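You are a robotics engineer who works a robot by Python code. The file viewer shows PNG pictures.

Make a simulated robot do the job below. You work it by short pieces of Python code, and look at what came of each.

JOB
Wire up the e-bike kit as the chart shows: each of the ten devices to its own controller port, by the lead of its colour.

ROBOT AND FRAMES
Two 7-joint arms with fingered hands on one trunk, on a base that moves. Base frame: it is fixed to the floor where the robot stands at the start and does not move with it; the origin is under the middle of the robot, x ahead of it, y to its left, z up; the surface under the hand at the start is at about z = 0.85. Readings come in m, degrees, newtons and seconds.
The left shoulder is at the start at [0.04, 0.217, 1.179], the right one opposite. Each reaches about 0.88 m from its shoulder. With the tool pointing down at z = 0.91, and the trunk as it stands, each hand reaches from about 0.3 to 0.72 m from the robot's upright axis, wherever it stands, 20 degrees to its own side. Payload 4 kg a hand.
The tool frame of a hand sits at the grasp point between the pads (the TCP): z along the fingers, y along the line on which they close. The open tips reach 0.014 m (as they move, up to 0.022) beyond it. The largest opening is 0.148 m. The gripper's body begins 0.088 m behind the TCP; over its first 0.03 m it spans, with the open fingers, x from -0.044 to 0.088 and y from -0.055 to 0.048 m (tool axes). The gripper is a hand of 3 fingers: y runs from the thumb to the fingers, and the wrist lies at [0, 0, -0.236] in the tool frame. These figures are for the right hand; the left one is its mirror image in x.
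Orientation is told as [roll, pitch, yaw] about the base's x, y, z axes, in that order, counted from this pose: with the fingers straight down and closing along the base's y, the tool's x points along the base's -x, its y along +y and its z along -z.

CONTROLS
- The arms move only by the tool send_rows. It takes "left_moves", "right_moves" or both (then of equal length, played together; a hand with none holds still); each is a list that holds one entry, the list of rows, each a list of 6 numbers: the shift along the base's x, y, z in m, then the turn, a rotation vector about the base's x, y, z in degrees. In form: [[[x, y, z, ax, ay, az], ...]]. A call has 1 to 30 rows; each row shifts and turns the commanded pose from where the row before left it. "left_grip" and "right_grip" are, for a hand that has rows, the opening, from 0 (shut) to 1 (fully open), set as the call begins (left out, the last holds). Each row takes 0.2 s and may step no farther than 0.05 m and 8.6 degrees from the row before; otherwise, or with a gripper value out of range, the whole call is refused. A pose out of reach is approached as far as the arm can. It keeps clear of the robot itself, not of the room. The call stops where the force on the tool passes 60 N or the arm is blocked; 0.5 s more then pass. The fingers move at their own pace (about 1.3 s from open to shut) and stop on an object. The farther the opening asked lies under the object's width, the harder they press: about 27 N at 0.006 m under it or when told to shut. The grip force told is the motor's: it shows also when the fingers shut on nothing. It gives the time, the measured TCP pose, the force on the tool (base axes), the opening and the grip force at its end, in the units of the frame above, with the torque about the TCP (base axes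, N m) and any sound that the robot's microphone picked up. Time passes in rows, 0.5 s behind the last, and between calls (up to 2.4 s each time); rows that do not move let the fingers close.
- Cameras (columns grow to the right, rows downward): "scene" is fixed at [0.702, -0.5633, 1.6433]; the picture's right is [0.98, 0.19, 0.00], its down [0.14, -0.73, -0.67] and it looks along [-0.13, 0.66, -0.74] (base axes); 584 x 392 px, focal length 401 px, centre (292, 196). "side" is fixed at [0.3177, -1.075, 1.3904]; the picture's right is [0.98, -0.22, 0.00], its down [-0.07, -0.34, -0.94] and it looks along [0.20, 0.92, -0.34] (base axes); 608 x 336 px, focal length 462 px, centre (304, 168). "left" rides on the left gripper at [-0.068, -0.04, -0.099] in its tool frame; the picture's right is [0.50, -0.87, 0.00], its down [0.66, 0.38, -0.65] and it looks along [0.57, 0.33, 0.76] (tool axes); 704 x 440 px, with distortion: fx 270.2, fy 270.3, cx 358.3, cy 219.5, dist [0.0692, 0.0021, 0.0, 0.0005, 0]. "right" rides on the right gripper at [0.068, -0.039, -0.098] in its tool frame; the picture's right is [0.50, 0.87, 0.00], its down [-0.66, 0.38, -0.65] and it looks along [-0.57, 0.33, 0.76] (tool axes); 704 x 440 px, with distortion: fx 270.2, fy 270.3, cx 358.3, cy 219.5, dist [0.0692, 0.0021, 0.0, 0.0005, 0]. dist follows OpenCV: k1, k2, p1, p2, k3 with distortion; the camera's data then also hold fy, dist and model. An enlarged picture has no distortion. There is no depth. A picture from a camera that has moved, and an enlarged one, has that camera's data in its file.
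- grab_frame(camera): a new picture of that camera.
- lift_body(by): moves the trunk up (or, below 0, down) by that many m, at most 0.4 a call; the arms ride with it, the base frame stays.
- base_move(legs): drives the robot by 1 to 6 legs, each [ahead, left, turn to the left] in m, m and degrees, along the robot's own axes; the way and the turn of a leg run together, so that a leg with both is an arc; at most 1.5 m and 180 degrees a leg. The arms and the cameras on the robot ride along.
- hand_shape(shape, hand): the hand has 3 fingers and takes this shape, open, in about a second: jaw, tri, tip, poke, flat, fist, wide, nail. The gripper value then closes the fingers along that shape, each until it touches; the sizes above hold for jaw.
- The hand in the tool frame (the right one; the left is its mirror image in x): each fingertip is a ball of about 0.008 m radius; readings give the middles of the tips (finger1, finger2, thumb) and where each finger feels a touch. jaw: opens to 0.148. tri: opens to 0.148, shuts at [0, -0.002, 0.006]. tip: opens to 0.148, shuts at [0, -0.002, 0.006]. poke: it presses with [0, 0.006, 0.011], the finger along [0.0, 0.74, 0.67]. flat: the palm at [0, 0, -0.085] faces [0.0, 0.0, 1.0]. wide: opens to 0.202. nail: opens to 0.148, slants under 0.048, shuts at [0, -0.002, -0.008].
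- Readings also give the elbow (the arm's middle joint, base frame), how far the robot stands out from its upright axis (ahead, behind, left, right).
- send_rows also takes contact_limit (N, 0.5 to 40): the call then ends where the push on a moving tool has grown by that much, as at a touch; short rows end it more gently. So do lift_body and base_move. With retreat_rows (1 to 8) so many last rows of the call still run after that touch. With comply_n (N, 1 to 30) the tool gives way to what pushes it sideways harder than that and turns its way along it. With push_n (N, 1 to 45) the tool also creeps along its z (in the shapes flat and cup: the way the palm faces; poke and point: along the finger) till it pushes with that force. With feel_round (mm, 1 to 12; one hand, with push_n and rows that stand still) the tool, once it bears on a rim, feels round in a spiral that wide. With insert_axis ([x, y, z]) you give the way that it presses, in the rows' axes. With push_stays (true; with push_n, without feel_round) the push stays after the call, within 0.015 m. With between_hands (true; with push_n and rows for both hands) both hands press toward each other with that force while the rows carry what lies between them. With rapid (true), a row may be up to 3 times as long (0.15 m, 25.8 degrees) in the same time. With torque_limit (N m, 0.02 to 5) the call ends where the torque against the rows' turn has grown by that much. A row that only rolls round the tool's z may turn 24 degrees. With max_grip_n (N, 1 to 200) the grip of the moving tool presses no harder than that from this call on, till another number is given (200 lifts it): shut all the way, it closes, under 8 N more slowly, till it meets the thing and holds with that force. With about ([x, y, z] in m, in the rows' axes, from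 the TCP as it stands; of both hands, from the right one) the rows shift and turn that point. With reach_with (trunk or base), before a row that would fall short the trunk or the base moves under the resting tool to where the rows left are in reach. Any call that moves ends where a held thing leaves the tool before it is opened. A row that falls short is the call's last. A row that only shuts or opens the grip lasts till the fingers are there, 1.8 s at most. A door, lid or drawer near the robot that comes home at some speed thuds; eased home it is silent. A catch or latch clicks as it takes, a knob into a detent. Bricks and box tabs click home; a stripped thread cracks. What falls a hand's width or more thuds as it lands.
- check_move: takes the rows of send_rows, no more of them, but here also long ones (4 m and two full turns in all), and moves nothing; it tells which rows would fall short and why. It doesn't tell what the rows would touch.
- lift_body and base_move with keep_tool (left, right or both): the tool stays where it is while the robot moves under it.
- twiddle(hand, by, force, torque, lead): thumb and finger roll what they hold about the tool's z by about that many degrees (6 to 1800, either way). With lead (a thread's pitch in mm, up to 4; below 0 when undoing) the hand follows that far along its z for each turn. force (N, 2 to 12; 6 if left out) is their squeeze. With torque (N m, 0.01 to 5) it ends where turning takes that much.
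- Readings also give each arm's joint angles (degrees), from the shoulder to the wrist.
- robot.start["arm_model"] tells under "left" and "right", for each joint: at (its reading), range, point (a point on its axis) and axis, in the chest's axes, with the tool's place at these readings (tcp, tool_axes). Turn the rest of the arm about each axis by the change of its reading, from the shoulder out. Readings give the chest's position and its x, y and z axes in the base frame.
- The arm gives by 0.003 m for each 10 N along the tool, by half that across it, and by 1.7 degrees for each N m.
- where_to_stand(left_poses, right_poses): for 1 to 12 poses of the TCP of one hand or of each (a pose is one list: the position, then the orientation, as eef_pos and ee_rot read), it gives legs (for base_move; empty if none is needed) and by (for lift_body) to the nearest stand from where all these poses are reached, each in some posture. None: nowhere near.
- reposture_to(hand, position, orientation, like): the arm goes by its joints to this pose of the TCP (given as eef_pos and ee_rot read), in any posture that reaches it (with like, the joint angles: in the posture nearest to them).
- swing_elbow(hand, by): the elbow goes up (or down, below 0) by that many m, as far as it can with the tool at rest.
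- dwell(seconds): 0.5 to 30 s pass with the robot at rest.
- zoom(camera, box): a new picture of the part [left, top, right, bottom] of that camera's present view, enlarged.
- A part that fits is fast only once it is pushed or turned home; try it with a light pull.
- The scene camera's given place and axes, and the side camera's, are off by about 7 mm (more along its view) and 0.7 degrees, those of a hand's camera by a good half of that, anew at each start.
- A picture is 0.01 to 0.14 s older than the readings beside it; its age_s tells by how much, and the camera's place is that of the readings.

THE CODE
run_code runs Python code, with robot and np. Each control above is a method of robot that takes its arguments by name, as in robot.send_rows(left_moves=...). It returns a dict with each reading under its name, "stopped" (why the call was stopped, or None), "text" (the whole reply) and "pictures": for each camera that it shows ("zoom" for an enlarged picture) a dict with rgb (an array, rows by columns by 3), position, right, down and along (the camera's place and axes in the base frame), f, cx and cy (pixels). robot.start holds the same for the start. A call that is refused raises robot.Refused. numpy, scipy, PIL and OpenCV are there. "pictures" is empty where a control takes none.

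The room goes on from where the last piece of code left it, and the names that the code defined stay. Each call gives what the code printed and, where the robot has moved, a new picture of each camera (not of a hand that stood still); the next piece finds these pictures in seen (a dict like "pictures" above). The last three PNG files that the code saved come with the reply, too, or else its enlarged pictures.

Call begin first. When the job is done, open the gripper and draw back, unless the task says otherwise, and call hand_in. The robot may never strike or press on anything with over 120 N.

Request:
begin()

```text
The code runs in /workdir/runs/start0.
time_s: 0.0
left_eef_pos: [0.3773, 0.2521, 1.1002]
left_ee_rot: [0.0, 0.1, 0.1]
left_force: [-0.3, -0.7, -0.1]
left_torque: [-0.02, -0.02, 0.0]
left_finger_gap: 0.1478
left_gripper_force: 0.0
left_shape: jaw
left_fingertips: [[-0.0717, 0.0404, 0.0055], [0.0715, 0.0411, 0.0054], [-0.0001, -0.082, 0.0054]]
left_joint angles: [109.6, 54.4, -82.2, 122.8, -114.0, 129.6, -64.9]
left_elbow: [0.262, 0.4973, 1.26]
right_eef_pos: [0.4418, -0.0929, 1.1675]
right_ee_rot: [0.0, 0.2, 0.0]
right_force: [0.6, 0.0, 0.4]
right_torque: [0.02, 0.0, -0.05]
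right_finger_gap: 0.1478
right_gripper_force: 0.1
right_shape: jaw
right_fingertips: [[0.071, 0.0419, 0.0061], [-0.0709, 0.0417, 0.0057], [-0.0003, -0.0817, 0.0057]]
right_joint angles: [115.0, 25.6, -83.0, 97.6, -112.1, 130.6, 119.2]
right_elbow: [0.3488, -0.3487, 1.3264]
trunk travel left (down, up): [-0.35, 0.156]
robot x, y, heading: [-0.0034, 0.0005, -0.1]
stands out: [0.525, 0.276, 0.564, 0.412]
chest position: [0.0048, 0.0014, 1.1782]
chest axes: [[1.0, 0.0, -0.0042], [0.0, 1.0, -0.0008], [0.0042, 0.0008, 1.0]]
at 0 s; pictures: scene, right, left, side
```

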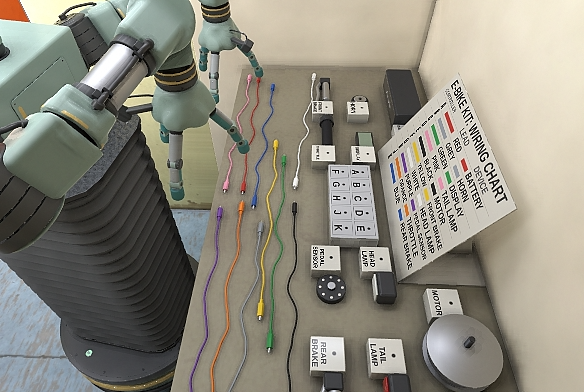

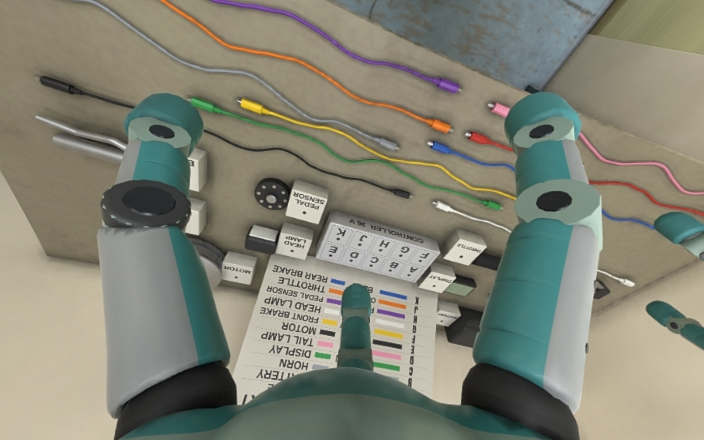

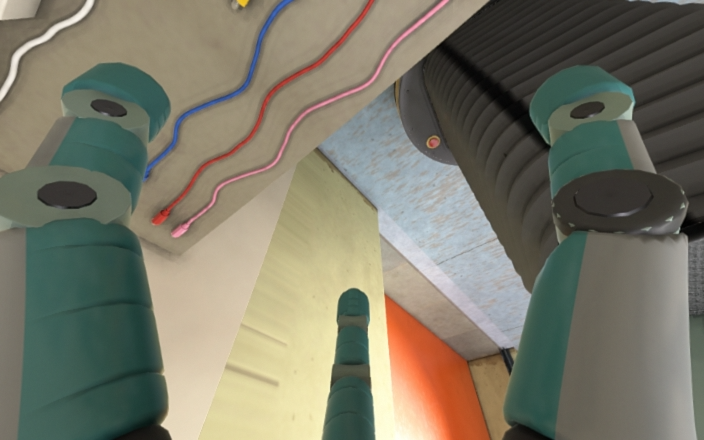

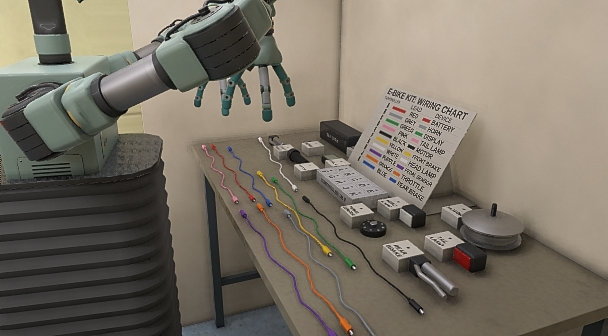

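```python
from PIL import Image
import cv2, time
def sv(p,name):
    Image.fromarray(p['rgb']).save(name)
print(robot.start.keys())
print(robot.start['arm_model'])
z=robot.zoom(camera='side',box=[340,70,490,215]); print(z['text']); sv(z['pictures']['zoom'],'a.png')
z=robot.zoom(camera='scene',box=[370,60,530,290]); sv(z['pictures']['zoom'],'b.png')
z=robot.zoom(camera='scene',box=[290,130,410,310]); sv(z['pictures']['zoom'],'c.png')
print({k:v for k,v in z['pictures']['zoom'].items() if k!='rgb'})
```

```text
dict_keys(['stopped', 'text', 'time_s', 'left_eef_pos', 'left_ee_rot', 'left_force', 'left_torque', 'left_finger_gap', 'left_gripper_force', 'left_shape', 'left_fingertips', 'left_joint angles', 'left_elbow', 'right_eef_pos', 'right_ee_rot', 'right_force', 'right_torque', 'right_finger_gap', 'right_gripper_force', 'right_shape', 'right_fingertips', 'right_joint angles', 'right_elbow', 'trunk travel left (down, up)', 'robot x, y, heading', 'stands out', 'chest position', 'chest axes', 'pictures', 'arm_model'])
{'left': {'at': [109.57, 54.4, -82.18, 122.77, -114.01, 129.63, -64.94], 'range': [[-66.0, 170.0], [-23.0, 147.0], [-147.0, 147.0], [2.0, 144.0], [-164.0, 164.0], [-164.0, 164.0], [-172.0, 172.0]], 'point': [[0.035, 0.1455, 0.0011], [0.035, 0.2156, 0.0011], [0.095, 0.3047, 0.0228], [0.2564, 0.4952, 0.0855], [0.3087, 0.4241, 0.1174], [0.3658, 0.2494, 0.1608], [0.3662, 0.2494, 0.1058]], 'axis': [[0.0, -1.0, -0.0008], [-0.3389, -0.0008, 0.9408], [-0.5476, -0.813, -0.1979], [0.4398, -0.0785, -0.8947], [-0.3021, 0.9252, -0.2297], [0.3629, 0.7841, 0.5034], [-0.0074, -0.0007, 1.0]], 'slides': [False, False, False, False, False, False, False], 'tcp': [0.3675, 0.2495, -0.0749], 'tool_axes': [[-1.0, -0.0001, -0.0074], [-0.0001, 1.0, 0.0007], [0.0074, 0.0007, -1.0]]}, 'right':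 {'at': [115.03, 25.62, -82.98, 97.63, -112.09, 130.59, 119.15], 'range': [[-66.0, 170.0], [-23.0, 147.0], [-147.0, 147.0], [2.0, 144.0], [-164.0, 164.0], [-164.0, 164.0], [-172.0, 172.0]], 'point': [[0.035, -0.1474, 0.0009], [0.035, -0.2175, 0.0008], [0.1244, -0.2649, 0.0429], [0.3429, -0.3487, 0.1501], [0.3885, -0.274, 0.1842], [0.4309, -0.0957, 0.2297], [0.4313, -0.0956, 0.1747]], 'axis': [[0.0, -1.0, -0.0008], [0.4269, 0.0007, -0.9043], [0.8154, -0.4327, 0.3846], [-0.4715, -0.111, 0.8748], [0.2247, 0.9442, 0.2408], [-0.4183, 0.7572, -0.5016], [0.0066, 0.0017, -1.0]], 'slides': [False, False, False, False, False, False, False], 'tcp': [0.4325, -0.0953, -0.006], 'tool_axes': [[-1.0, 0.0003, -0.0066], [0.0002, 1.0, 0.0017], [0.0066, 0.0017, -1.0]]}}
2.32 times; it has an f, cx and cy of its own
{'position': array([ 0.702 , -0.5633,  1.6433]), 'right': array([0.9818, 0.1898, 0.    ]), 'down': array([ 0.141 , -0.7297, -0.6691]), 'along': array([-0.127 ,  0.6569, -0.7432]), 'f': 873.0, 'cx': 165.7, 'cy': 143.7, 'age_s': 0.096}
at 0 s; pictures: a.png, b.png, c.png
```

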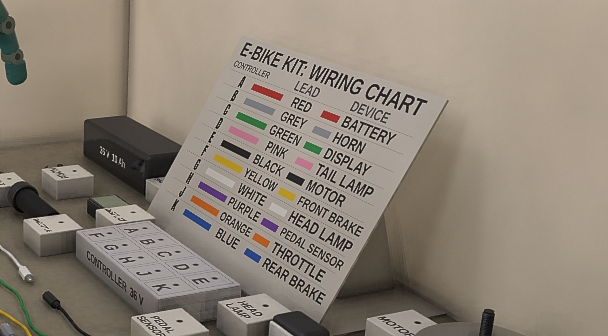

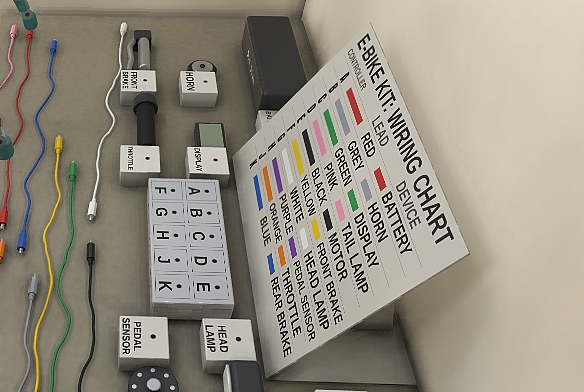

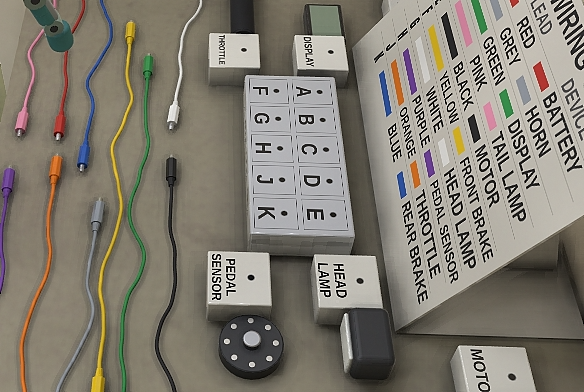

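```python
z=robot.zoom(camera='scene',box=[200,170,310,240]); sv(z['pictures']['zoom'],'a.png')
z=robot.zoom(camera='right',box=[400,60,540,150]); sv(z['pictures']['zoom'],'b.png')
z=robot.zoom(camera='right',box=[280,180,480,310]); sv(z['pictures']['zoom'],'c.png')
print({k:v for k,v in z['pictures']['zoom'].items() if k!='rgb'})
print({k:v for k,v in robot.start['pictures']['right'].items() if k!='rgb'})
```

```text
{'position': array([ 0.3752, -0.1335,  1.2674]), 'right': array([-0.4995,  0.8664,  0.0016]), 'down': array([0.6565, 0.3773, 0.6532]), 'along': array([ 0.5653,  0.3273, -0.7572]), 'f': 923.9, 'cx': 280.0, 'cy': 134.7, 'age_s': 0.051}
{'position': array([ 0.3752, -0.1335,  1.2674]), 'right': array([-0.4995,  0.8664,  0.0016]), 'down': array([0.6565, 0.3773, 0.6532]), 'along': array([ 0.5653,  0.3273, -0.7572]), 'f': 270.2, 'cx': 358.3, 'cy': 219.5, 'fy': 270.3, 'dist': array([0.0692, 0.0021, 0.    , 0.0005, 0.    ]), 'model': 'radial', 'age_s': 0.051}
at 0 s; pictures: a.png, b.png, c.png
```

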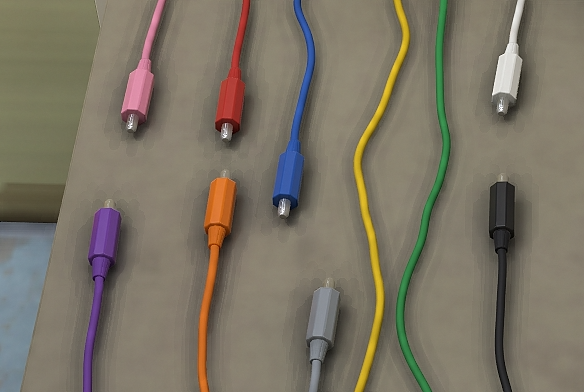

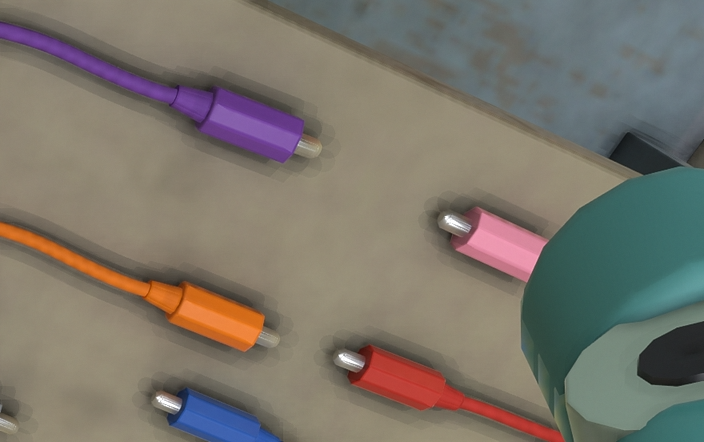

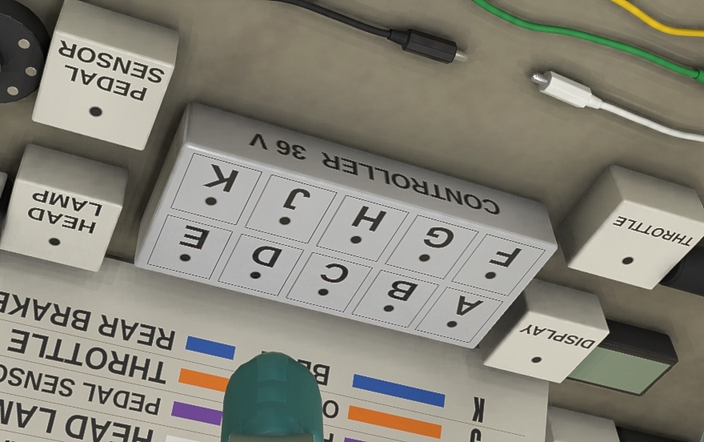

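```python
import os
os.makedirs('/workdir/lib',exist_ok=True)
src='''
import numpy as np, cv2, pickle, time
from PIL import Image
from scipy.spatial.transform import Rotation as Rot
from scipy.optimize import least_squares
np.set_printoptions(precision=4,suppress=True,linewidth=160)
R0=np.diag([-1.,1.,-1.])
def rpy2R(rpy): return Rot.from_euler('xyz',rpy,degrees=True).as_matrix()@R0
def R2rpy(R): return Rot.from_matrix(R@R0.T).as_euler('xyz',degrees=True)
def unit(v):
    v=np.array(v,float); return v/np.linalg.norm(v)
def Kof(p): return np.array([[p['f'],0,p['cx']],[0,p.get('fy',p['f']),p['cy']],[0,0,1.]])
def ray(p,uv):
    uv=np.array(uv,float)
    if 'dist' in p:
        n=cv2.undistortPointsIter(uv.reshape(1,1,2),Kof(p),np.array(p['dist'],float),None,None,(3,50,1e-9)).ravel()
    else: n=np.array([(uv[0]-p['cx'])/p['f'],(uv[1]-p['cy'])/p['f']])
    d=n[0]*np.array(p['right'])+n[1]*np.array(p['down'])+np.array(p['along'])
    return np.array(p['position'],float),unit(d)
def onz(p,uv,z):
    o,d=ray(p,uv); return o+d*(z-o[2])/d[2]
def proj(p,X):
    X=np.atleast_2d(np.array(X,float))-p['position']
    c=np.stack([X@p['right'],X@p['down'],X@p['along']],1)
    n=c[:,:2]/c[:,2:]
    if 'dist' in p:
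        k1,k2,p1,p2,k3=p['dist']; r2=(n**2).sum(1); x,y=n.T
        s=1+k1*r2+k2*r2**2+k3*r2**3
        n=np.stack([x*s+2*p1*x*y+p2*(r2+2*x*x),y*s+p1*(r2+2*y*y)+2*p2*x*y],1)
    return np.stack([n[:,0]*p['f']+p['cx'],n[:,1]*p.get('fy',p['f'])+p['cy']],1)
def tri(obs):
    A=np.zeros((3,3));b=np.zeros(3);rs=[]
    for p,uv in obs:
        o,d=ray(p,uv);M=np.eye(3)-np.outer(d,d);A+=M;b+=M@o;rs.append((o,M))
    X=np.linalg.solve(A,b)
    return X,[round(float(np.linalg.norm(M@(X-o))),4) for o,M in rs]
def sv(p,name):
    Image.fromarray(p['rgb'] if isinstance(p,dict) else p).save(name)
'''
open('/workdir/lib/h1.py','w').write(src)
exec(src)
S=robot.start['pictures']
for n,a,b in [('K',(338,224),(341.5,237)),('F',(338,173),(419,259)),]:
    pass
pts={'purple':(220,213),'orange':(242,208),'pink':(226,187),'red':(243,187),'blue':(254,202),'grey':(260,227),'black':(294,209),'white':(296,183),'yellow':(275,146),'green':(283,161),'yellow2':(261,310),'green2':(270,342),'pink2':(249,79),'red2':(259,79),'blue2':(273,88),'white2':(314,77)}
for k,v in pts.items(): print(k,onz(S['scene'],v,0.856))
# sockets in zoom c
zc=z['pictures']['zoom']
zs=robot.zoom(camera='scene',box=[290,130,410,310])['pictures']['zoom']
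so={'K':((211,201),(285,213)),'F':((490,275),(277,91)),'A':((452,324),(320,92)),'E':((185,258),(333,215)),'PED':((95,111),(249,278)),'HEAD':((54,241),(358,281)),'THR':((627,260),(244,49)),'DISP':((536,359),(326,52))}
for k,(a,b) in so.items(): print(k,tri([(zc,a),(zs,b)]))
print(tri([(S['scene'],(220,213)),(S['right'],(448,86))]),tri([(S['scene'],(294,209)),(S['right'],(402,192))]))
```

```text
purple [0.3986 0.0406 0.856 ]
orange [0.449  0.0674 0.856 ]
pink [0.3865 0.1309 0.856 ]
red [0.4315 0.1396 0.856 ]
blue [0.4742 0.0931 0.856 ]
grey [0.5094 0.0164 0.856 ]
black [0.581  0.0895 0.856 ]
white [0.5691 0.1814 0.856 ]
yellow [0.4798 0.3196 0.856 ]
green [0.5165 0.2603 0.856 ]
yellow2 [ 0.5647 -0.1966  0.856 ]
green2 [ 0.5987 -0.2596  0.856 ]
pink2 [0.3091 0.6573 0.856 ]
red2 [0.3443 0.6641 0.856 ]
blue2 [0.4062 0.6177 0.856 ]
white2 [0.5358 0.7146 0.856 ]
K (array([0.7184, 0.0211, 0.8946]), [0.0026, 0.0026])
F (array([0.6905, 0.2016, 0.8954]), [0.0047, 0.0047])
A (array([0.742 , 0.2112, 0.8944]), [0.0044, 0.0044])
E (array([0.7696, 0.0294, 0.8939]), [0.0021, 0.0021])
PED (array([ 0.6915, -0.0629,  0.8902]), [0.0004, 0.0004])
HEAD (array([ 0.8009, -0.0443,  0.8876]), [0.001, 0.001])
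THR (array([0.6412, 0.2713, 0.8918]), [0.0062, 0.0062])
DISP (array([0.7445, 0.2846, 0.8944]), [0.0048, 0.0048])
(array([0.4072, 0.0216, 0.8796]), [0.001, 0.001]) (array([0.5816, 0.0792, 0.8644]), [0.0027, 0.0027])
at 0 s; pictures: 008_zoom.png
```

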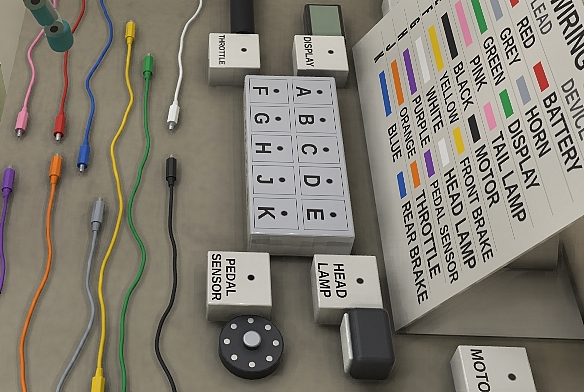

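```python
Z6=[0,0,0,0,0,0]
for sh in ['jaw','tip','nail']:
    r=robot.hand_shape(shape=sh,hand='right')
    for g in [1,0.5,0.3,0.2,0.1,0.0]:
        r=robot.send_rows(right_moves=[[Z6]*3],right_grip=g)
        print(sh,g,r['right_finger_gap'],r['right_fingertips'],r['right_gripper_force'])
        if g==0.1:
            sv(robot.zoom(camera='side',box=[200,20,340,140])['pictures']['zoom'],f's_{sh}.png'); sv(r['pictures']['right'],f'r_{sh}.png')
print(r['text'])
im=np.vstack([np.hstack([np.array(Image.open(f'r_{s}.png')),cv2.resize(np.array(Image.open(f's_{s}.png')),(796,440))]) for s in ['jaw','tip','nail']]); sv(im,'a.png')
```

```text
jaw 1 0.1478 [[0.071, 0.0419, 0.0061], [-0.0709, 0.0417, 0.0057], [-0.0003, -0.0817, 0.0057]] 0.2
jaw 0.5 0.0736 [[0.0396, 0.0231, 0.0057], [-0.0389, 0.0224, 0.0058], [0.0, -0.0441, 0.0055]] 0.1
jaw 0.3 0.0439 [[0.0262, 0.0148, 0.0066], [-0.0265, 0.0143, 0.006], [0.0, -0.0307, 0.0065]] 0.1
jaw 0.2 0.0298 [[0.0179, 0.0116, 0.0047], [-0.0179, 0.0107, 0.0048], [0.0002, -0.0215, 0.005]] 0.1
jaw 0.1 0.0155 [[0.0131, 0.0075, 0.0056], [-0.0127, 0.0075, 0.0064], [0.0009, -0.0148, 0.0046]] 0.0
Traceback (most recent call last):
  File "code4", line 8, in <module>
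    sv(robot.zoom(camera='side',box=[200,20,340,140])['pictures']['zoom'],f's_{sh}.png'); sv(r['pictures']['right'],f'r_{sh}.png')
                                                                                             ~~~~~~~~~~~~~^^^^^^^^^
KeyError: 'right'
at 9 s; pictures: scene, right, side, s_jaw.png
```

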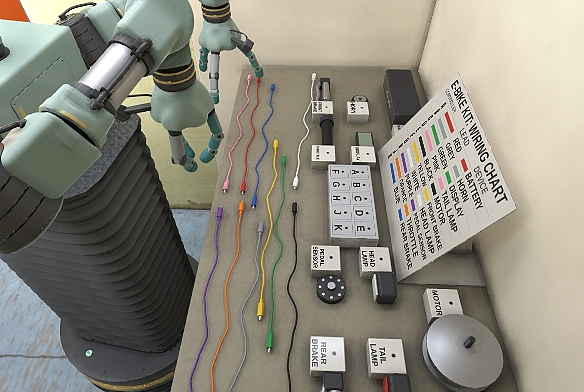

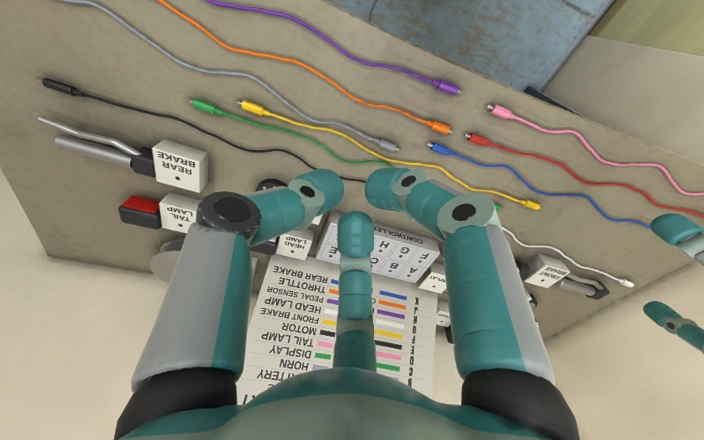

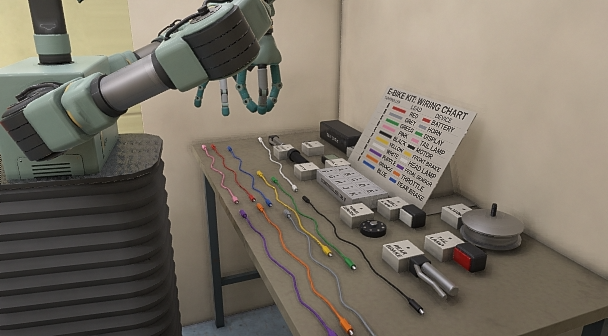

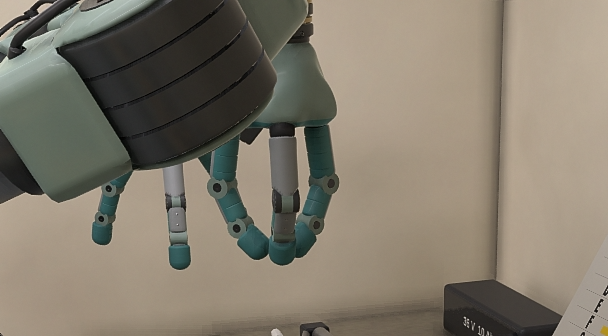

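```python
def grab(c): return robot.grab_frame(camera=c)['pictures'][c]
def zoom(c,b): return robot.zoom(camera=c,box=[float(x) for x in b])['pictures']['zoom']
ims=[]
for sh in ['tip','nail']:
    r=robot.hand_shape(shape=sh,hand='right')
    for g in [1,0.5,0.3,0.2,0.1,0.0]:
        r=robot.send_rows(right_moves=[[Z6]*3],right_grip=g)
        print(sh,g,r['right_finger_gap'],r['right_fingertips'],r['right_gripper_force'])
        if g==0.1:
            ims.append(np.hstack([grab('right')['rgb'],cv2.resize(zoom('side',[200,20,340,140])['rgb'],(796,440))]))
print(r['text'])
sv(np.vstack(ims),'a.png')
```

```text
tip 1 0.1472 [[0.0711, 0.0408, 0.0056], [-0.0713, 0.0413, 0.006], [-0.0001, -0.0826, 0.0064]] 0.1
tip 0.5 0.0738 [[0.039, 0.0219, 0.006], [-0.0387, 0.0219, 0.0062], [0.0, -0.0452, 0.0068]] 0.1
tip 0.3 0.0445 [[0.0247, 0.0145, 0.0059], [-0.0254, 0.015, 0.0062], [-0.0006, -0.0293, 0.0063]] 0.0
tip 0.2 0.0293 [[0.0197, 0.0114, 0.0056], [-0.0192, 0.0112, 0.0058], [0.0006, -0.0219, 0.0061]] 0.0
tip 0.1 0.0161 [[0.0131, 0.0075, 0.0059], [-0.0134, 0.0087, 0.0059], [0.0, -0.0153, 0.0062]] 0.1
tip 0.0 0.0 [[0.0061, 0.004, 0.0056], [-0.0049, 0.0043, 0.0056], [0.0004, -0.0044, 0.0064]] 26.5
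nail 1 0.1458 [[0.0707, 0.0412, 0.0061], [-0.0694, 0.041, 0.0062], [-0.0003, -0.0816, 0.0066]] 0.0
nail 0.5 0.0725 [[0.0392, 0.022, 0.0058], [-0.039, 0.0214, 0.007], [0.0001, -0.0454, 0.0055]] 0.0
nail 0.3 0.043 [[0.0259, 0.0146, -0.0082], [-0.0261, 0.015, -0.009], [-0.0002, -0.0296, -0.0083]] 0.1
nail 0.2 0.0288 [[0.0196, 0.011, -0.0081], [-0.0204, 0.011, -0.0075], [0.0001, -0.0228, -0.0074]] 0.2
nail 0.1 0.0143 [[0.0126, 0.007, -0.0082], [-0.0126, 0.0069, -0.0093], [0.0007, -0.0148, -0.0076]] 0.0
nail 0.0 0.0 [[0.0048, 0.0028, -0.0087], [-0.0052, 0.0031, -0.009], [-0.0001, -0.0049, -0.0087]] 27.0
time_s: 27.8
left_eef_pos: [0.3778, 0.2519, 1.0998]
left_ee_rot: [0.0, 0.1, 0.1]
left_force: [-0.1, 0.5, -0.3]
left_mean force: [0.06, -0.12, -0.02]
left_torque: [-0.02, 0.0, -0.01]
left_finger_gap: 0.1478
left_gripper_force: 0.1
left_shape: jaw
left_fingertips: [[-0.0717, 0.0404, 0.0055], [0.0715, 0.0411, 0.0054], [-0.0001, -0.082, 0.0054]]
left_joint angles: [109.5, 54.4, -82.2, 122.7, -114.0, 129.6, -65.0]
left_elbow: [0.262, 0.4973, 1.26]
right_eef_pos: [0.4414, -0.0951, 1.1713]
right_ee_rot: [0.0, 0.3, 0.0]
right_force: [-0.5, -0.6, -0.4]
right_mean force: [-0.06, 0.14, 0.04]
right_torque: [0.01, -0.03, -0.02]
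right_finger_gap: 0.0
right_gripper_force: 27.0
right_shape: nail
right_fingertips: [[0.0048, 0.0028, -0.0087], [-0.0052, 0.0031, -0.009], [-0.0001, -0.0049, -0.0087]]
right_joint angles: [115.2, 25.8, -82.9, 97.9, -112.0, 130.8, 119.2]
right_elbow: [0.3468, -0.3486, 1.3269]
right joints allow a turn about the tool's z of: [70.0, -290.0]
trunk travel left (down, up): [-0.35, 0.156]
robot x, y, heading: [-0.0034, 0.0005, -0.1]
stands out: [0.499, 0.276, 0.564, 0.413]
chest position: [0.0048, 0.0014, 1.1782]
chest axes: [[1.0, 0.0, -0.0042], [0.0, 1.0, -0.0008], [0.0042, 0.0008, 1.0]]
at 28 s; pictures: scene, right, side, a.png
```

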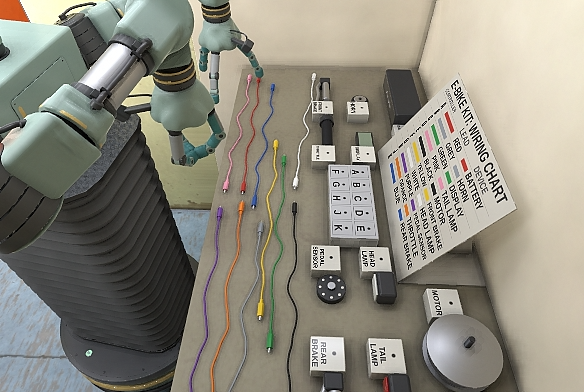

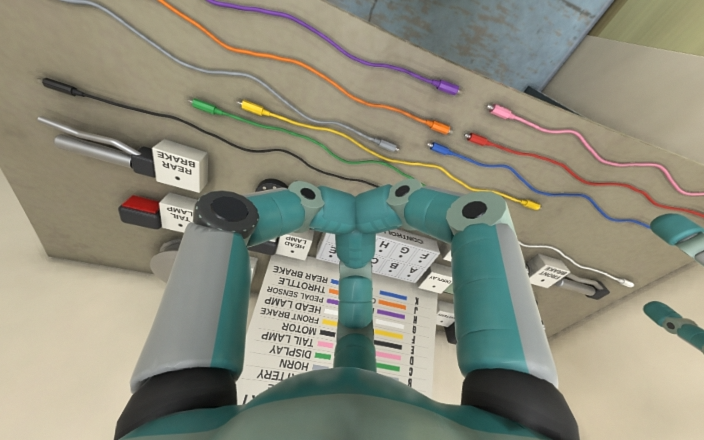

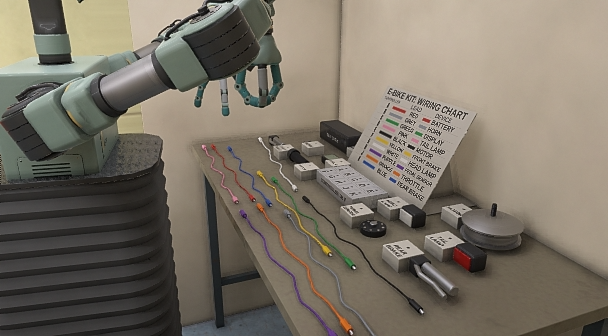

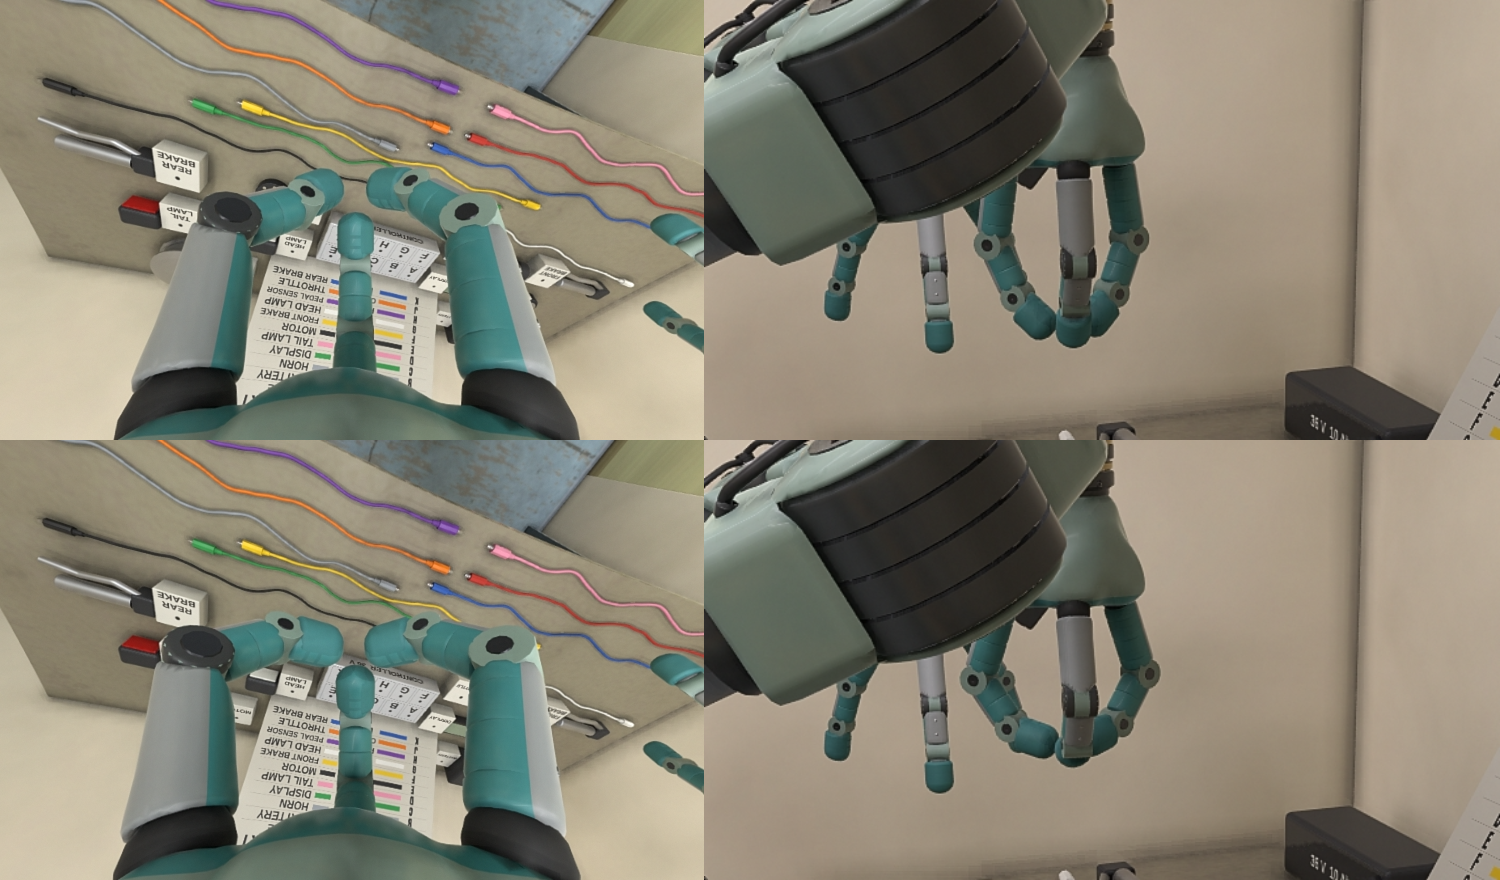

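```python
r=robot.hand_shape(shape='jaw',hand='right')
a=zoom('scene',[0,60,300,392]); b=zoom('side',[0,90,330,336]); sv(a,'a.png'); sv(b,'b.png')
for uv in [(246,66),(215,215),(171,388),(410,68),(478,250),(512,350)]: print(uv,onz(S['scene'],uv,0.85))
for uv in [(184,139),(300,334),(340,128)]: print(uv,onz(S['side'],uv,0.85))
for k,uv in dict(MOTOR=(450,303),TAIL=(393,355),REAR=(333,353),HORN=(361,107),FRONT=(325,106),BATT=(397,128)).items(): print(k,onz(S['scene'],uv,0.891))
```

```text
(246, 66) [0.2718 0.7509 0.85  ]
(215, 215) [0.3858 0.0365 0.85  ]
(171, 388) [ 0.4366 -0.3767  0.85  ]
(410, 68) [0.8772 0.8534 0.85  ]
(478, 250) [1.0328 0.0523 0.85  ]
(512, 350) [ 1.0715 -0.182   0.85  ]
(184, 139) [0.2319 0.8122 0.85  ]
(300, 334) [ 0.4514 -0.4422  0.85  ]
(340, 128) [0.9079 0.8385 0.85  ]
MOTOR [ 0.9449 -0.1251  0.891 ]
TAIL [ 0.8335 -0.2535  0.891 ]
REAR [ 0.7234 -0.271   0.891 ]
HORN [0.7155 0.514  0.891 ]
FRONT [0.6033 0.4977 0.891 ]
BATT [0.8289 0.4287 0.891 ]
at 29 s; pictures: scene, right, side, a.png, b.png
```

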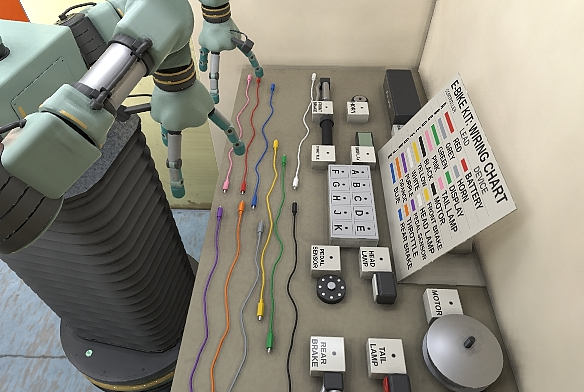

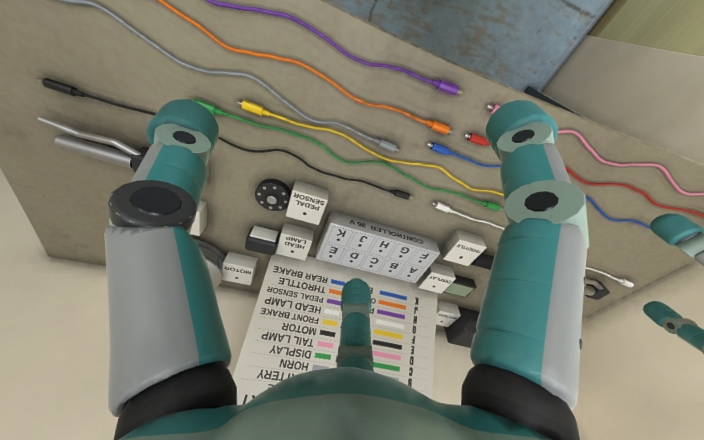

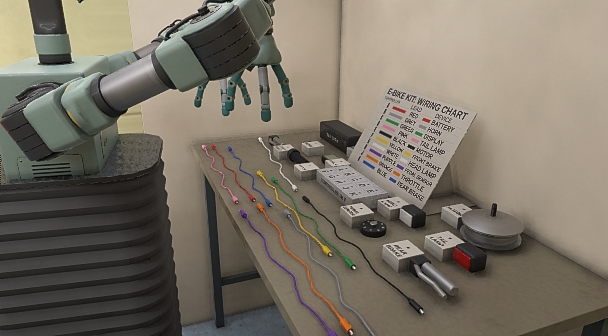

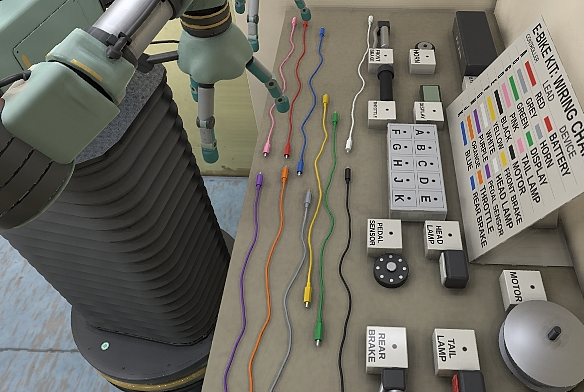

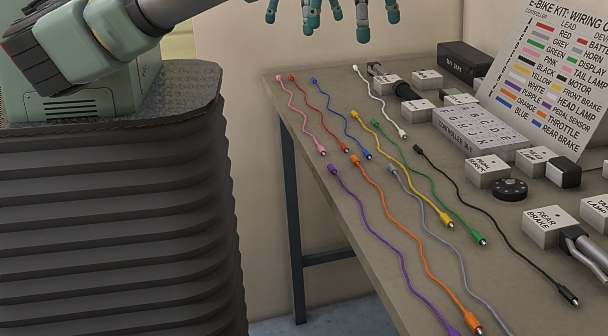

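```python
src='''
Z6=[0,0,0,0,0,0]
ST={}
def upd(r):
    for k,v in r.items():
        if k not in('pictures',): ST[k]=v
    if r.get('stopped'): print('STOPPED:',r['stopped'])
    for l in r['text'].split('\\n'):
        if any(w in l.lower() for w in ['sound','heard','click','thud','short','microphone']): print('  >>',l)
    return r
def pose(h): return np.array(ST[h+'_eef_pos'],float),rpy2R(ST[h+'_ee_rot'])
def grab(c):
    r=robot.grab_frame(camera=c); return r['pictures'][c]
def zoom(c,b): return robot.zoom(camera=c,box=[float(x) for x in b])['pictures']['zoom']
def mkrows(p0,Ra,p1,Rb,step=0.03,ast=6.,ease=True):
    dp=np.array(p1,float)-p0; rv=Rot.from_matrix(Rb@Ra.T).as_rotvec(degrees=True)
    n=int(max(1,np.ceil(np.linalg.norm(dp)/step),np.ceil(np.linalg.norm(rv)/ast)))
    w=np.ones(n)
    if ease and n>=3: w=np.r_[0.3,0.7,np.ones(n-2),0.7,0.3]
    w=w/w.sum()
    return [[float(x) for x in np.r_[dp,rv]*k] for k in w]
def send(h,rows,grip=None,**kw):
    r=None
    for i in range(0,len(rows),30):
        a={h+'_moves':[rows[i:i+30]]}
        if grip is not None and i==0: a[h+'_grip']=float(grip)
        r=upd(robot.send_rows(**a,**kw))
        if r['stopped']: break
    return r
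def chk(h,rows):
    return robot.check_move(**{h+'_moves':[rows]})
def goto(h,p=None,R=None,step=0.03,ast=6.,grip=None,**kw):
    p0,Ra=pose(h)
    if p is None: p=p0
    if R is None: R=Ra
    r=send(h,mkrows(p0,Ra,p,R,step,ast),grip,**kw)
    p2,R2=pose(h); e=np.linalg.norm(p2-p); ea=np.degrees(Rot.from_matrix(R2@R.T).magnitude())
    if e>0.004 or ea>2: print('goto',h,'err',p2-p,round(ea,1))
    return r
def rel(h,d,step=0.01,**kw):
    I=np.eye(3); return send(h,mkrows(np.zeros(3),I,d,I,step,ease=False),**kw)
def show(h):
    print(h,'p',ST[h+'_eef_pos'],'rpy',ST[h+'_ee_rot'],'F',ST[h+'_force'],'gap',ST[h+'_finger_gap'],'gf',ST[h+'_gripper_force'],'q',ST[h+'_joint angles'],'elb',ST[h+'_elbow'])
PHI=np.radians(9.2)
RT=Rot.from_euler('z',PHI).as_matrix()
def T(x,y,z): return RT@np.array([x,y,z],float)
def iT(p): return (RT.T@np.array(p,float).T).T
def Rax(ax,deg): return Rot.from_rotvec(unit(ax)*np.radians(deg)).as_matrix()
AM=robot.start['arm_model']
def chest():
    return np.array(ST['chest position'],float),np.array(ST['chest axes'],float).T
def fk(h,q,ch=None,full=False):
    m=AM[h]; cp,cR=ch if ch is not None else chest()
    R=cR.copy(); t=cp.copy(); pts=[];axs=[]
    for i in range(7):
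        a=unit(m['axis'][i]); p=np.array(m['point'][i])
        pts.append(R@p+t); axs.append(R@a)
        th=np.radians(q[i]-m['at'][i]); Kx=np.array([[0,-a[2],a[1]],[a[2],0,-a[0]],[-a[1],a[0],0]])
        Ri=np.eye(3)+np.sin(th)*Kx+(1-np.cos(th))*Kx@Kx
        t=t+R@(p-Ri@p); R=R@Ri
    P=R@np.array(m['tcp'])+t; Rt=R@np.array(m['tool_axes']).T
    return (P,Rt,np.array(pts),np.array(axs)) if full else (P,Rt)
'''
open('/workdir/lib/h2.py','w').write(src); exec(src)
r=upd(robot.base_move(legs=[[0,0,9.3],[0.08,0,0]]))
print(r['text'])
for h in ['left','right']:
    P,Rt=fk(h,ST[h+'_joint angles']); print(P,R2rpy(Rt),pose(h)[0])
```

```text
time_s: 31.3
left_eef_pos: [0.409, 0.3209, 1.0997]
left_ee_rot: [-0.1, -0.1, 9.4]
left_force: [0.0, 0.4, -0.1]
left_torque: [0.0, 0.0, -0.01]
left_finger_gap: 0.1478
left_gripper_force: 0.0
left_shape: jaw
left_fingertips: [[-0.0717, 0.0404, 0.0055], [0.0715, 0.0411, 0.0054], [-0.0001, -0.082, 0.0054]]
left_joint angles: [109.6, 54.5, -82.1, 122.8, -113.9, 129.6, -64.9]
left_elbow: [0.2541, 0.5446, 1.2643]
right_eef_pos: [0.5281, -0.0085, 1.1713]
right_ee_rot: [0.0, 0.1, 9.3]
right_force: [0.2, -0.3, 0.6]
right_torque: [0.0, -0.05, 0.01]
right_finger_gap: 0.1479
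right_gripper_force: 0.0
right_shape: jaw
right_fingertips: [[0.0715, 0.0411, 0.0064], [-0.0699, 0.0408, 0.0061], [0.0005, -0.0821, 0.0058]]
right_joint angles: [115.2, 25.8, -82.9, 97.9, -111.9, 130.8, 119.2]
right_elbow: [0.4799, -0.2729, 1.3283]
trunk travel left (down, up): [-0.35, 0.156]
robot x, y, heading: [0.0813, 0.0128, 9.6]
stands out: [0.522, 0.276, 0.565, 0.413]
chest position: [0.0828, 0.0144, 1.1779]
chest axes: [[0.9866, 0.1634, -0.003], [-0.1634, 0.9866, -0.0008], [0.0029, 0.0013, 1.0]]
[0.404  0.3206 1.1022] [-0.1147 -0.2692  9.4616] [0.409  0.3209 1.0997]
[ 0.5232 -0.0103  1.1719] [ 0.0205 -0.1004  9.3842] [ 0.5281 -0.0085  1.1713]
at 31 s; pictures: scene, right, left, side
```

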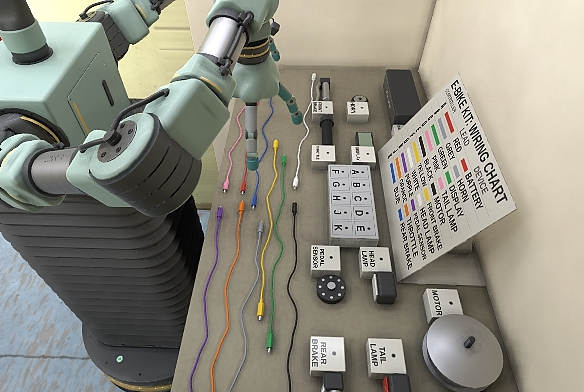

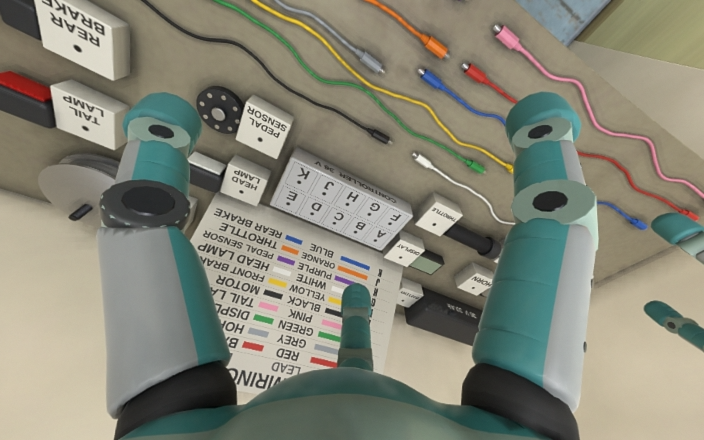

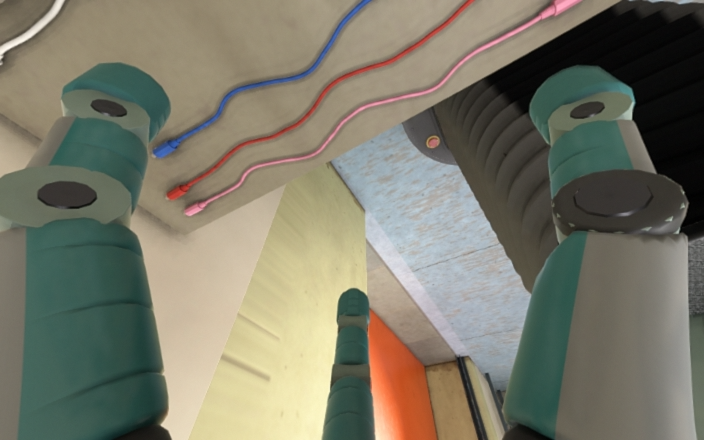

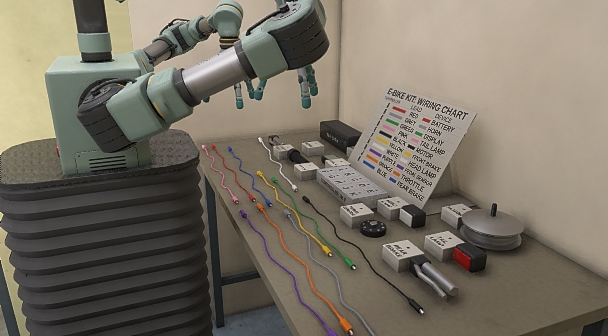

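```python
src='''
def rect(p,z,X0,X1,Y0,Y1,res=0.0005):
    # top view in table frame: rows = -X, cols = -Y
    xs=np.arange(X1,X0,-res); ys=np.arange(Y1,Y0,-res)
    XX,YY=np.meshgrid(xs,ys,indexing='ij')
    P=np.stack([XX.ravel(),YY.ravel(),np.full(XX.size,z)],1)@RT.T
    uv=proj(p,P); uv[((P-p['position'])@p['along'])<0.01]=-10
    uv=uv.reshape(len(xs),len(ys),2).astype(np.float32)+PIXOFF
    return cv2.remap(p['rgb'],uv[...,0],uv[...,1],cv2.INTER_LINEAR)
PIXOFF=0.
def zoomat(c,p,X,half):
    # p: a current full picture of camera c
    uv=proj(p,X)[0]; H,W=p['rgb'].shape[:2]; hw=half; hh=half*H/W
    cx=np.clip(uv[0],hw,W-hw); cy=np.clip(uv[1],hh,H-hh)
    return zoom(c,[cx-hw,cy-hh,cx+hw,cy+hh])
def holes(p,z,Xt,w=0.02,res=0.0002):
    im=rect(p,z,Xt[0]-w,Xt[0]+w,Xt[1]-w,Xt[1]+w,res)
    g=cv2.GaussianBlur(im.astype(np.float32).mean(2),(0,0),1.)
    if (im.sum(2)==0).mean()>0.6: return []
    bg=np.percentile(g,75); lo=g[im.sum(2)>0].min()
    if bg<70: return []
    m=(g<(bg*0.5+lo*0.5)).astype(np.uint8)
    n,lab,st,ce=cv2.connectedComponentsWithStats(m); out=[]
    for i in range(1,n):
        x,y,ww,hh,a=st[i]; d=2*np.sqrt(a/np.pi)*res
        if x==0 or y==0 or x+ww>=m.shape[1] or y+hh>=m.shape[0]: continue
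        if 0.004<d<0.009 and 0.75<ww/hh<1.33 and 0.68<a/(ww*hh)<0.88:
            P=T(Xt[0]+w-ce[i][1]*res,Xt[1]+w-ce[i][0]*res,z); out.append((np.linalg.norm(iT(P)[:2]-Xt[:2]),P,d))
    out.sort(key=lambda t:t[0]); return out
'''
open('/workdir/lib/h3.py','w').write(src); exec(src)
SOC0={'A':(0.766,0.09),'B':(0.766,0.044),'C':(0.766,-0.002),'D':(0.766,-0.048),'E':(0.766,-0.094),'F':(0.714,0.09),'G':(0.714,0.044),'H':(0.714,-0.002),'J':(0.714,-0.048),'K':(0.714,-0.094),
'PED':(0.673,-0.173),'HEAD':(0.783,-0.172),'THR':(0.676,0.165),'DISP':(0.78,0.162),'MOTOR':(0.913,-0.275),'TAIL':(0.782,-0.383),'REAR':(0.671,-0.383),'HORN':(0.788,0.393),'FRONT':(0.675,0.395),'BATT':(0.887,0.29)}
goto('right',T(0.6,-0.06,1.03),rpy2R([0,0,9.2-20])); show('right')
p=grab('right'); pz=zoomat('right',p,T(0.74,0,0.892),140)
sv(pz,'a.png'); sv(rect(pz,0.892,0.62,0.85,-0.22,0.22),'b.png')
for k,v in SOC0.items():
    print(k,[(iT(P).round(4),round(d,4)) for _,P,d in holes(pz,0.892,np.array(v))])
print({k:v for k,v in pz.items() if k!='rgb'})
```

```text
right p [0.6034, 0.0353, 1.0274] rpy [-0.2, 0.2, -10.8] F [-0.4, -0.4, 0.1] gap 0.1479 gf 0.1 q [97.9, 19.5, -86.2, 88.3, -123.2, 119.1, 139.1] elb [0.5154, -0.2305, 1.2312]
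A [(array([0.761, 0.082, 0.892]), np.float64(0.0062))]
B [(array([0.761 , 0.0376, 0.892 ]), np.float64(0.0063))]
C [(array([ 0.761 , -0.0068,  0.892 ]), np.float64(0.0063))]
D [(array([ 0.7609, -0.0512,  0.892 ]), np.float64(0.0064))]
E [(array([ 0.7609, -0.0954,  0.892 ]), np.float64(0.0063))]
F [(array([0.7106, 0.0817, 0.892 ]), np.float64(0.0063))]
G [(array([0.7106, 0.0372, 0.892 ]), np.float64(0.0064))]
H [(array([ 0.7107, -0.0071,  0.892 ]), np.float64(0.0064))]
J [(array([ 0.7107, -0.0514,  0.892 ]), np.float64(0.0065))]
K [(array([ 0.7107, -0.0956,  0.892 ]), np.float64(0.0065))]
PED []
HEAD []
THR []
DISP [(array([0.7755, 0.1518, 0.892 ]), np.float64(0.005))]
MOTOR []
TAIL []
REAR []
HORN []
FRONT []
BATT []
{'position': array([0.5296, 0.0105, 1.1249]), 'right': array([-0.3308,  0.9437, -0.    ]), 'down': array([0.7164, 0.2512, 0.6509]), 'along': array([ 0.6143,  0.2153, -0.7591]), 'f': 688.0, 'cx': 280.9, 'cy': 180.3, 'age_s': 0.031}
at 33 s; pictures: scene, right, side, a.png, b.png
```

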